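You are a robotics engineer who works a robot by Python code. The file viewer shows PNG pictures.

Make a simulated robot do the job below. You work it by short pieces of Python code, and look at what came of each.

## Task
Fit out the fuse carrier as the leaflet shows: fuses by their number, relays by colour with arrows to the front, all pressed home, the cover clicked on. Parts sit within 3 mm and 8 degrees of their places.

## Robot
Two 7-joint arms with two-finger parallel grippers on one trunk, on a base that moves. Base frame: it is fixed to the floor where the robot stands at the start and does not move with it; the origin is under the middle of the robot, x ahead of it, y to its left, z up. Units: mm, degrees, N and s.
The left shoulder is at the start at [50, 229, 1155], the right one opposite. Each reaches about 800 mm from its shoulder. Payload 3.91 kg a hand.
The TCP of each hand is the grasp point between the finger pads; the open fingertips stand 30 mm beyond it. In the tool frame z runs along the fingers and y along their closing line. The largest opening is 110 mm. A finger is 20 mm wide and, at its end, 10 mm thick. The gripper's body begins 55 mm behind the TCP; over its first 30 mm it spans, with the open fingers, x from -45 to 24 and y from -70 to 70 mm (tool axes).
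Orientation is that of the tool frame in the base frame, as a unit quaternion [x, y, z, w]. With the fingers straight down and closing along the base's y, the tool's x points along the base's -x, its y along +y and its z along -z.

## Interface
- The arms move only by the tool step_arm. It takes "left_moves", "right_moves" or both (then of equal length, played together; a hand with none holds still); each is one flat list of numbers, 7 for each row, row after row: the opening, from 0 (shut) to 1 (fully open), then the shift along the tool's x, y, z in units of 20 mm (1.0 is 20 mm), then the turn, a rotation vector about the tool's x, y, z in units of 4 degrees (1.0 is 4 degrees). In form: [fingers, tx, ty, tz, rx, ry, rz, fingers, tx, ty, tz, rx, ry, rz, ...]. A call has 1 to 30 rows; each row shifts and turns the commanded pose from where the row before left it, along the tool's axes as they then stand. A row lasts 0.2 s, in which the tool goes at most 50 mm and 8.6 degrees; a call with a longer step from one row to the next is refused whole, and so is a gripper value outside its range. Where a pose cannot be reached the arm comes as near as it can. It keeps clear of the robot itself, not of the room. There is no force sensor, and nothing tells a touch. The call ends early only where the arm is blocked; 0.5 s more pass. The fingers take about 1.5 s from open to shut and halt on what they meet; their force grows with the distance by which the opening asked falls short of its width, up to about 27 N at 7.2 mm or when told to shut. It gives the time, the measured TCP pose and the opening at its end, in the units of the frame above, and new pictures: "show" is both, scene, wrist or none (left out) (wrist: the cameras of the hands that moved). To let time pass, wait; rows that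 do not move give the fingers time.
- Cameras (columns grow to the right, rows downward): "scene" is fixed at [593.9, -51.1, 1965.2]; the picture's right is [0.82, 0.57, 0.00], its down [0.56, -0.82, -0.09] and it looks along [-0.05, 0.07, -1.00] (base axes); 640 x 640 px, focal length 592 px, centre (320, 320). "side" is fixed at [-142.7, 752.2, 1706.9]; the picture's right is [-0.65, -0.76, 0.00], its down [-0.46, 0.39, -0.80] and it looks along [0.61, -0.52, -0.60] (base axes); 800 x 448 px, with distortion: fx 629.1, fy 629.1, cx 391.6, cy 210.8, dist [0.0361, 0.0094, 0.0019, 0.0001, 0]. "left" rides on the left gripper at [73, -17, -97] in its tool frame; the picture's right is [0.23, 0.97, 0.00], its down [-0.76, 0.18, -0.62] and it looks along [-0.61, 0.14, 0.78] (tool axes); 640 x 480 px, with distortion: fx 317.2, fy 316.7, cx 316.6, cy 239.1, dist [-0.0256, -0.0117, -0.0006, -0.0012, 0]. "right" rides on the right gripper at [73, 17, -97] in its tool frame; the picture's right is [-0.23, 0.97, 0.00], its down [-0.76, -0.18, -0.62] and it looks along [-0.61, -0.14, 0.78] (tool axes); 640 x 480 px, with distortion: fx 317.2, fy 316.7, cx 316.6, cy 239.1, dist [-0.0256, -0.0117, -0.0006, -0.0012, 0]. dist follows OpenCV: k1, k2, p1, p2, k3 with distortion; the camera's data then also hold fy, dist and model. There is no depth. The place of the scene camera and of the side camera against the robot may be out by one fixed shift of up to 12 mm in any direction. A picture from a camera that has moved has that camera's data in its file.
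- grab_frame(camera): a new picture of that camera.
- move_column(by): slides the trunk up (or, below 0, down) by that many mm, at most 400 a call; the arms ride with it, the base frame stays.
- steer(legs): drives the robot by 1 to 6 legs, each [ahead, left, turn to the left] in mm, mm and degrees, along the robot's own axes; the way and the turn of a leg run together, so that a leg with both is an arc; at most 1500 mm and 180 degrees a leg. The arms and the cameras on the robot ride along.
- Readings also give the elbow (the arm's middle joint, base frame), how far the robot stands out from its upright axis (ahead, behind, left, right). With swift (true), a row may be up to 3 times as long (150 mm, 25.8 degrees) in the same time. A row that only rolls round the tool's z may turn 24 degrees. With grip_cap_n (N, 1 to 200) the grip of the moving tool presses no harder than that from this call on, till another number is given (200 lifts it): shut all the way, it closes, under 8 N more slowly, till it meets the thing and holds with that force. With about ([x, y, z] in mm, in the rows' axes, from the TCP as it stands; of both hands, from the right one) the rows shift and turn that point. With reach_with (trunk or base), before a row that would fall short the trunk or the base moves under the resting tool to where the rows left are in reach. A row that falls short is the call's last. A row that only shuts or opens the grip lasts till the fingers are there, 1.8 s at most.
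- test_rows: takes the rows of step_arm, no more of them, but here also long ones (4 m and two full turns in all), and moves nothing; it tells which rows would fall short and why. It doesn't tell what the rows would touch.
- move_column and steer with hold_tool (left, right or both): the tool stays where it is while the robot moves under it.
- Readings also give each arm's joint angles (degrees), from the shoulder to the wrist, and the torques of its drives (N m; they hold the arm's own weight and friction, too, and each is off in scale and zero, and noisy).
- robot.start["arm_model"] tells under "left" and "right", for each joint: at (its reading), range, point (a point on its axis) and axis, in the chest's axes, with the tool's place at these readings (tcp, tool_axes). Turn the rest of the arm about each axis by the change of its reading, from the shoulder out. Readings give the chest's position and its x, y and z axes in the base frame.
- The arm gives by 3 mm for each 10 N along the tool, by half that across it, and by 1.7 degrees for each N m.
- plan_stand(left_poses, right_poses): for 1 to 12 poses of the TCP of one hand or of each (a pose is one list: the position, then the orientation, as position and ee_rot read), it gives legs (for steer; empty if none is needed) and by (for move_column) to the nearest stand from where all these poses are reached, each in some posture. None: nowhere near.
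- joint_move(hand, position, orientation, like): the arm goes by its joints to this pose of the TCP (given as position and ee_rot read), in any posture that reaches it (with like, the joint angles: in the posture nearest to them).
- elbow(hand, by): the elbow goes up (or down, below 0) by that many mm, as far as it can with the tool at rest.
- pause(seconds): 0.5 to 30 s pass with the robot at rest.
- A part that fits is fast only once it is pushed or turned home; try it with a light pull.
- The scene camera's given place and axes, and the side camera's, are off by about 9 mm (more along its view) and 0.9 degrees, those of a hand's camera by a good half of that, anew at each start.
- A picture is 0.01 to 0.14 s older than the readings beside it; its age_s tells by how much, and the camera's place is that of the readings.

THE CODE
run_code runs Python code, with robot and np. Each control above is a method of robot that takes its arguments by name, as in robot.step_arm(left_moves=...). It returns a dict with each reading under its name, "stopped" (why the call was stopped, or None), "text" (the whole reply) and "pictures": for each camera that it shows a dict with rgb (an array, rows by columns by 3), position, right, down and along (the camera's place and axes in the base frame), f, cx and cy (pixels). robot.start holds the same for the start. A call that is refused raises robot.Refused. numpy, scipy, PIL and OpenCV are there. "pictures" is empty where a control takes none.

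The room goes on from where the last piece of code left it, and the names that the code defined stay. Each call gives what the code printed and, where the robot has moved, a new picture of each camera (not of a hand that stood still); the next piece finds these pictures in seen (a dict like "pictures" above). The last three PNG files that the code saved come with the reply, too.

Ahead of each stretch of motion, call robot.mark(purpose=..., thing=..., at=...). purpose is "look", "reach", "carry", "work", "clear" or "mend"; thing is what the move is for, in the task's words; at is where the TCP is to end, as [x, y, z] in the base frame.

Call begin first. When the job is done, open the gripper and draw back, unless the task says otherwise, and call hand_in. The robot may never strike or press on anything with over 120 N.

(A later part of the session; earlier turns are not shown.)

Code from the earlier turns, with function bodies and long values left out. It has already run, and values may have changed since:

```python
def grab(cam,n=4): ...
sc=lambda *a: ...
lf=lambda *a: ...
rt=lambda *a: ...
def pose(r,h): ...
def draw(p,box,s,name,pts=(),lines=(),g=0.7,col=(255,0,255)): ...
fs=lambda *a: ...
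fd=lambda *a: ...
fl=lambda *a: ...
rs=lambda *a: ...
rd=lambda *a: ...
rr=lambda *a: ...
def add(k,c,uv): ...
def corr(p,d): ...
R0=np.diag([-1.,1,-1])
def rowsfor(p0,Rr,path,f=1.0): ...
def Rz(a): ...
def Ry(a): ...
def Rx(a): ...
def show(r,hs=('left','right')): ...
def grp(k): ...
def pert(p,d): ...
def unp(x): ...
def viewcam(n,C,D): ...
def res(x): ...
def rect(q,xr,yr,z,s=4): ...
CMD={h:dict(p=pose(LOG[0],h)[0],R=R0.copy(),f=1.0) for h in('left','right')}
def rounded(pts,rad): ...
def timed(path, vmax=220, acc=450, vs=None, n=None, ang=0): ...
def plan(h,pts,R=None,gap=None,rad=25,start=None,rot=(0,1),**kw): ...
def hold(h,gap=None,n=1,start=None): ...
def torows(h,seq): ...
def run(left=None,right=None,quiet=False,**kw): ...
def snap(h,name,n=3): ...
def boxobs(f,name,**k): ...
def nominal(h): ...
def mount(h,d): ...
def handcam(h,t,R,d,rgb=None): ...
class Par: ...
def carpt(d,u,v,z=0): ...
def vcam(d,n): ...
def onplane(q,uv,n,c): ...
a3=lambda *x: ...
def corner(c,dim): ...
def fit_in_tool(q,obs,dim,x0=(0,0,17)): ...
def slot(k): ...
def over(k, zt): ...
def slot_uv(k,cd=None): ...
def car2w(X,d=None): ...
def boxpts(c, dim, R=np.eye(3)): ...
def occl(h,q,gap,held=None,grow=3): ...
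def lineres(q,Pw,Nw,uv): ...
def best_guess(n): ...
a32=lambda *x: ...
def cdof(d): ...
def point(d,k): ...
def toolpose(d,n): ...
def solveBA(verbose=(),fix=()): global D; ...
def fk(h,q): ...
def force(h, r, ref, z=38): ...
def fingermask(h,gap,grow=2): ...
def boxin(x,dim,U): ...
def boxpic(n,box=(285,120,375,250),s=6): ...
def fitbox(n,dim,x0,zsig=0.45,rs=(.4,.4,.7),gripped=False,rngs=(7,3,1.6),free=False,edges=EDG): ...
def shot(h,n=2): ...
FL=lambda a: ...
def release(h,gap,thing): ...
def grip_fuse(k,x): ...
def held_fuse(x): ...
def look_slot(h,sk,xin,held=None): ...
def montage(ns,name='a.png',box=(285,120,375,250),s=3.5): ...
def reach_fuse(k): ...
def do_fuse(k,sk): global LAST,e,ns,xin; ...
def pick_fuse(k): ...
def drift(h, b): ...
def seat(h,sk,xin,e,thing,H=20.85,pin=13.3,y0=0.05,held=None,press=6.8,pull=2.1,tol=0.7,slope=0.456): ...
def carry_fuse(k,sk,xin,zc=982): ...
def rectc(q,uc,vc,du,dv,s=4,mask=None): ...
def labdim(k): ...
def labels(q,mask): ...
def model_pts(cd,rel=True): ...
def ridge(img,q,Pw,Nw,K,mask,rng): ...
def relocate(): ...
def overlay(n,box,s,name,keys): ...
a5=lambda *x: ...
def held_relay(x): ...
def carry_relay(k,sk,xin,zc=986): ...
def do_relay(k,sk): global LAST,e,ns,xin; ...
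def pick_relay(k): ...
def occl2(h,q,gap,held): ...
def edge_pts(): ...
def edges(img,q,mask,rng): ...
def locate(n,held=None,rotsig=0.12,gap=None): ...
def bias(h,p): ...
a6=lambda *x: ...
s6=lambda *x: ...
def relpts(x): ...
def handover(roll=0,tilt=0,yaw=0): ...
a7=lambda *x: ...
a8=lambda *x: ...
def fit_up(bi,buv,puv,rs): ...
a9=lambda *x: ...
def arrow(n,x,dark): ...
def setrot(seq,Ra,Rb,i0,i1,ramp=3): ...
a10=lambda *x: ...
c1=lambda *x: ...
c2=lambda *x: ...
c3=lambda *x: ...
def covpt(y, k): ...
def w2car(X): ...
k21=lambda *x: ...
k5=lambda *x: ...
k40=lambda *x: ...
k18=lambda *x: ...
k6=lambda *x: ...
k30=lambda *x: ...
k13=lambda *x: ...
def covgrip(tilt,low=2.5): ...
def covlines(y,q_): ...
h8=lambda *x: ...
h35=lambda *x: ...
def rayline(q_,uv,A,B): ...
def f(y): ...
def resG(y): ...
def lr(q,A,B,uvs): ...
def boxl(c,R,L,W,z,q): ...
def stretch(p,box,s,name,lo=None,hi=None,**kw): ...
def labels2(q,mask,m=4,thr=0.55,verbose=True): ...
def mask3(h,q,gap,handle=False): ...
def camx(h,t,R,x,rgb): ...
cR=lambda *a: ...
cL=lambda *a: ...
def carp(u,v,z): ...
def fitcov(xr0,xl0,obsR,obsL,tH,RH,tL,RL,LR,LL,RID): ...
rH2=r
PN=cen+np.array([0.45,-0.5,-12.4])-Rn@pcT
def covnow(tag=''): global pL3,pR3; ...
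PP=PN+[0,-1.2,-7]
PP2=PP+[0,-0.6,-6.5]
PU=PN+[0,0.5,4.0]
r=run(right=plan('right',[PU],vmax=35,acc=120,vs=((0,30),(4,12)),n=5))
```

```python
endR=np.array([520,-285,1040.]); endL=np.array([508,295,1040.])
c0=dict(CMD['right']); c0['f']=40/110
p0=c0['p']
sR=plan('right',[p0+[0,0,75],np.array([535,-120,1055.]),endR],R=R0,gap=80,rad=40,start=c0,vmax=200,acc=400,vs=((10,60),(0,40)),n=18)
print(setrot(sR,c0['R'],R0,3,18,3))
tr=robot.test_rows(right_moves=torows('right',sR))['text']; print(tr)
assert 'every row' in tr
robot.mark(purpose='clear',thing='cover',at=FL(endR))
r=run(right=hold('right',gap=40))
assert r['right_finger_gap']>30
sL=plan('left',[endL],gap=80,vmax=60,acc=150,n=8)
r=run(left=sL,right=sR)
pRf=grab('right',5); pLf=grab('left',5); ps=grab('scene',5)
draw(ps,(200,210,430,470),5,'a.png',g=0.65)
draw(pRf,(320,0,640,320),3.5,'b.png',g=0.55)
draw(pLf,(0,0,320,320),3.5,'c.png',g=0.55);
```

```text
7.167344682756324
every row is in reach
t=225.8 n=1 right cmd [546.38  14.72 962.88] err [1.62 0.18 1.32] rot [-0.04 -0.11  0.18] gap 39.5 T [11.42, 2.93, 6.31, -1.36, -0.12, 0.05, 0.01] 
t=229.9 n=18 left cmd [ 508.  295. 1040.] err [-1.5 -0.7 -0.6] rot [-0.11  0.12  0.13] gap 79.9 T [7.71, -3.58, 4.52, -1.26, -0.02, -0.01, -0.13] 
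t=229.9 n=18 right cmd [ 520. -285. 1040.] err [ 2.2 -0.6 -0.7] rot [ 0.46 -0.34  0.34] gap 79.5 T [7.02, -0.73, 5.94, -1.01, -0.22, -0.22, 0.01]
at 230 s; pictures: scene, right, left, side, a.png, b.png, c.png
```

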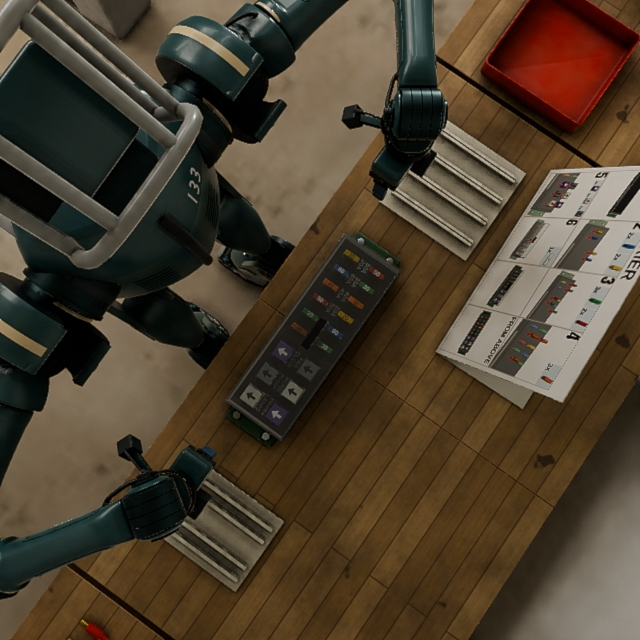

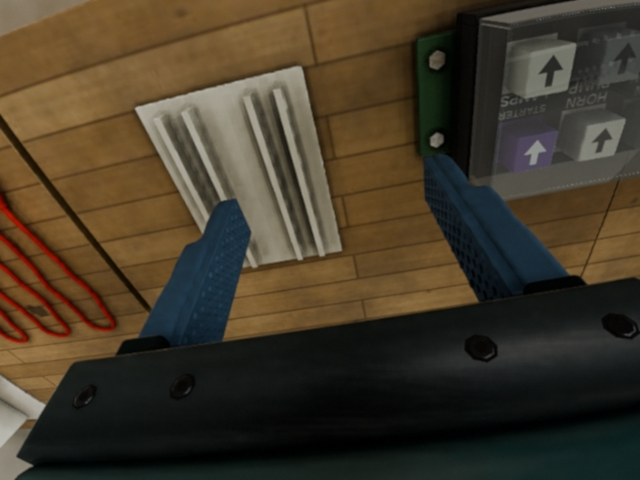

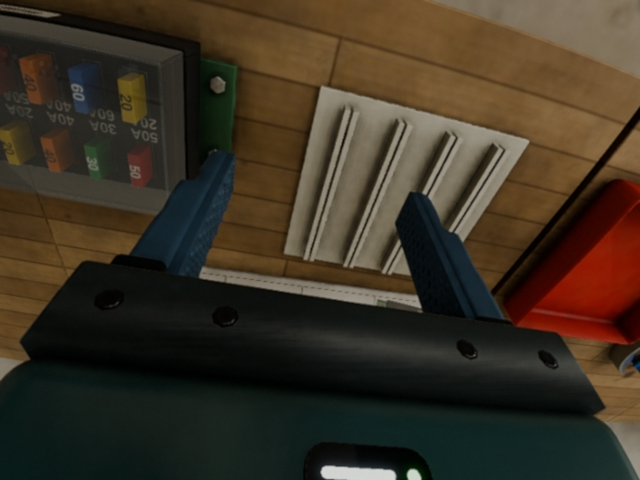

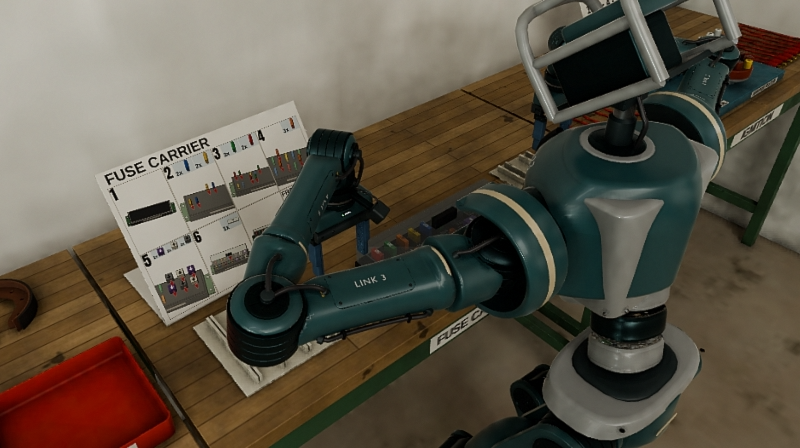

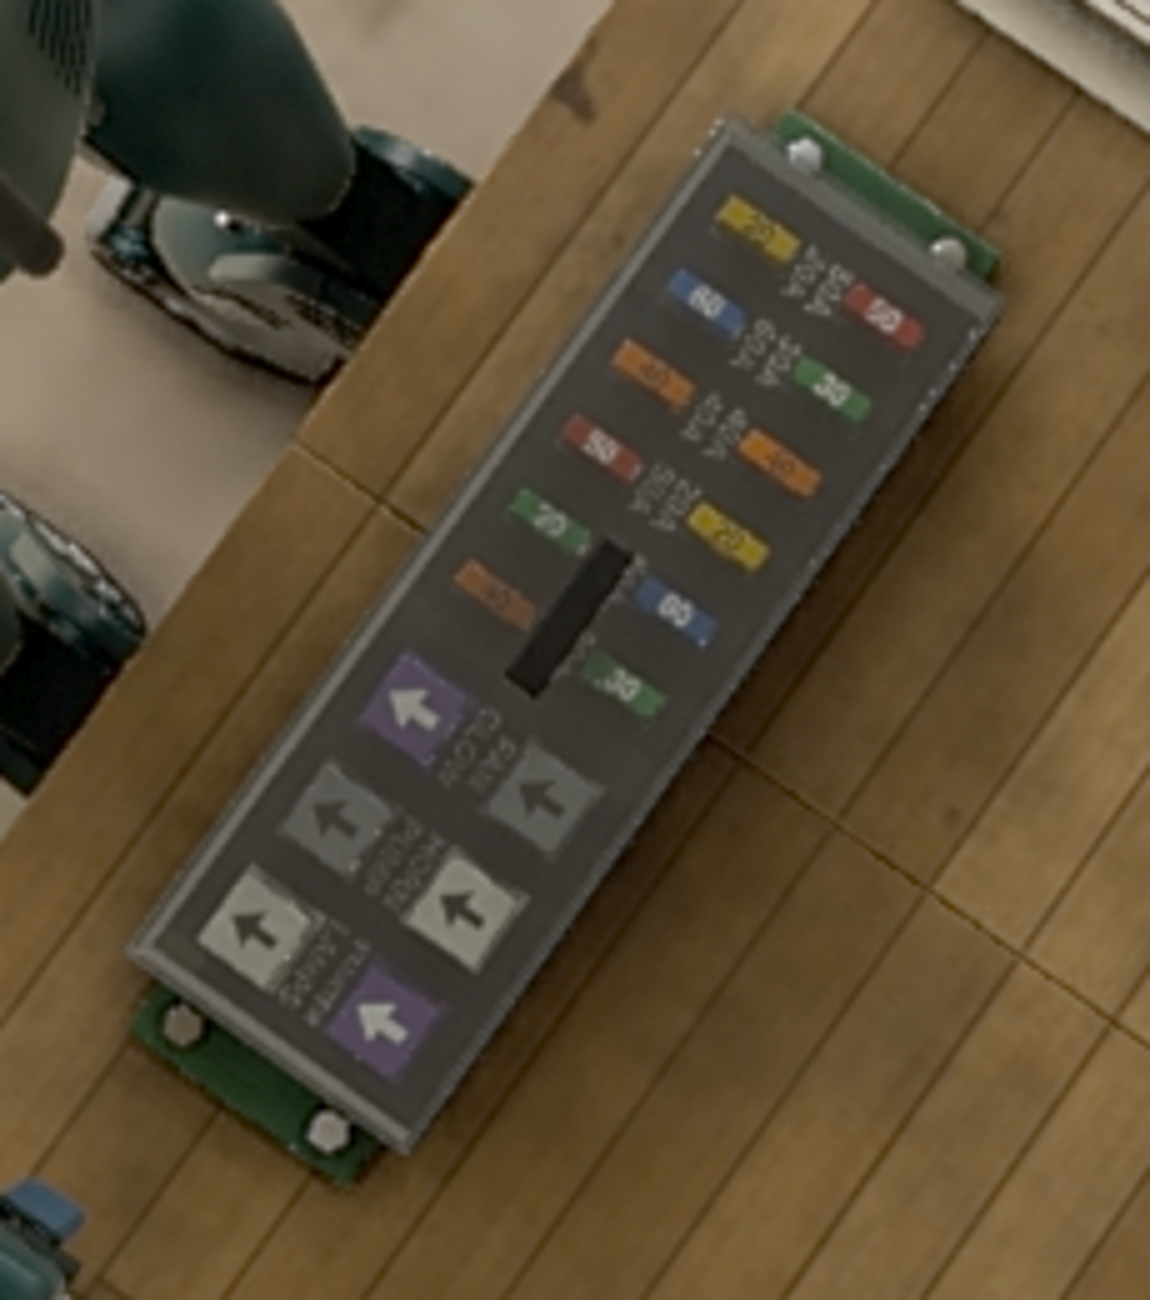

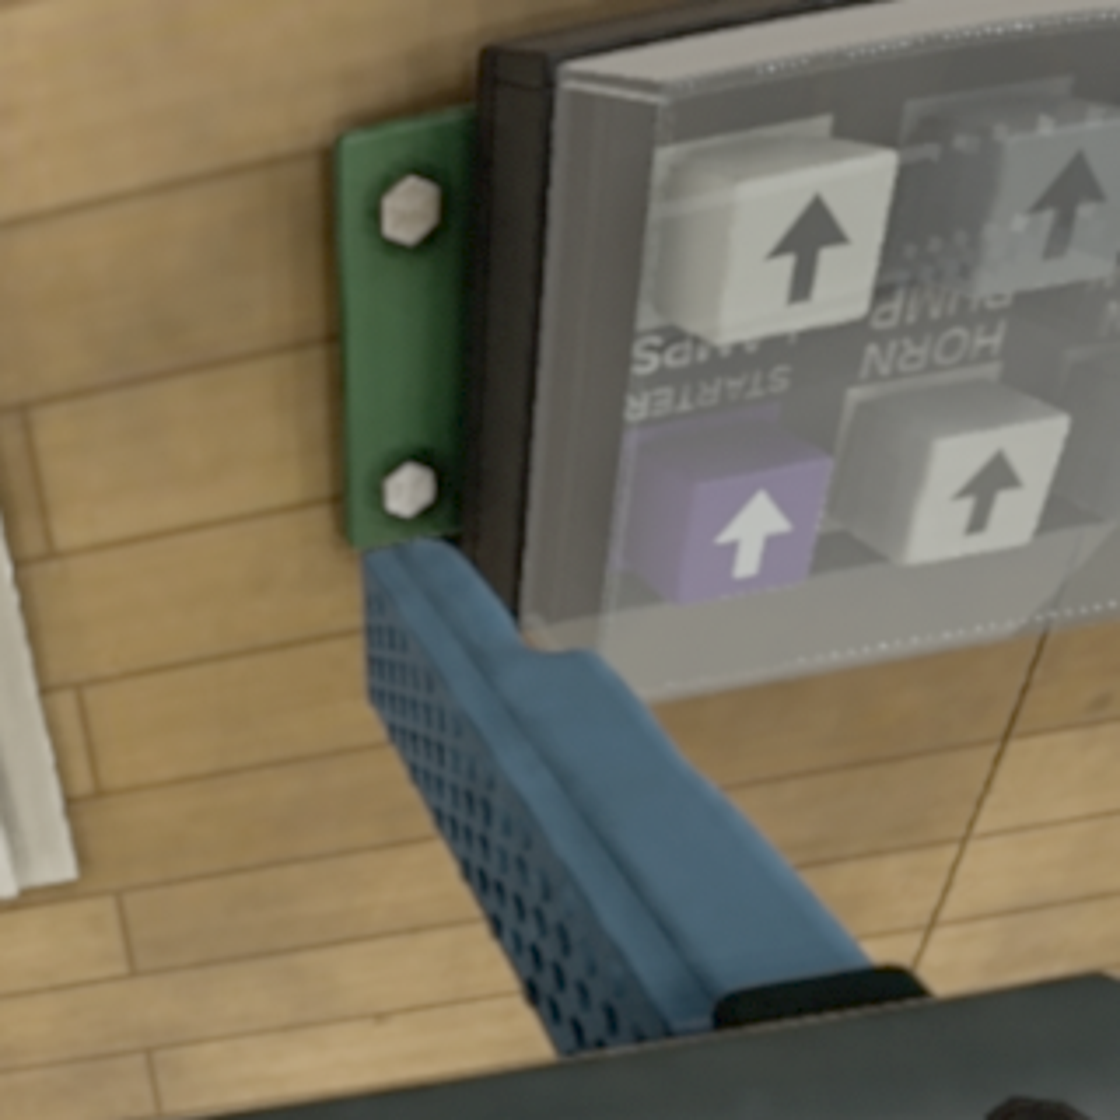

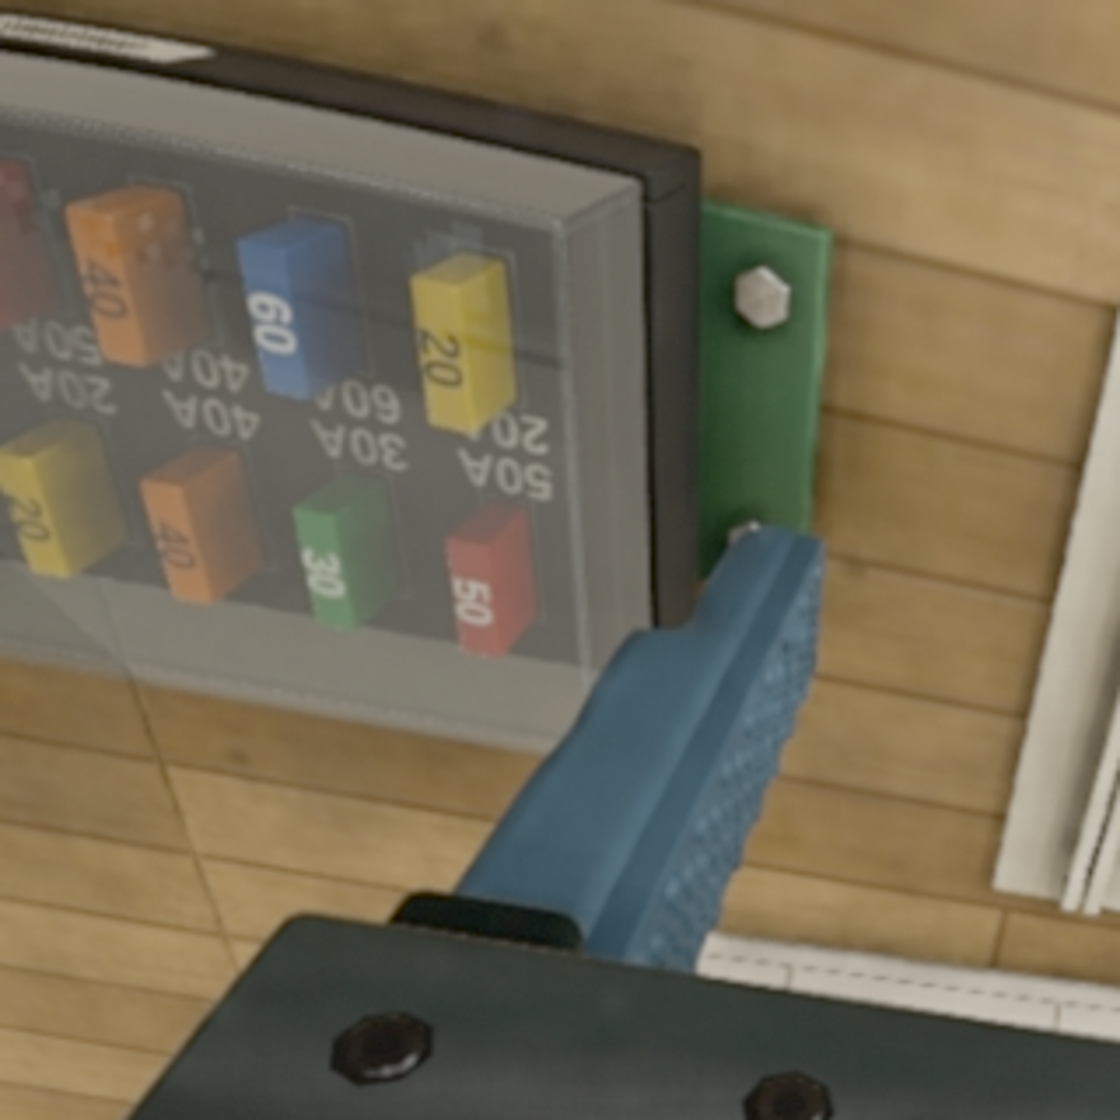

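Request:
hand_in()

```text
Handed in.
```

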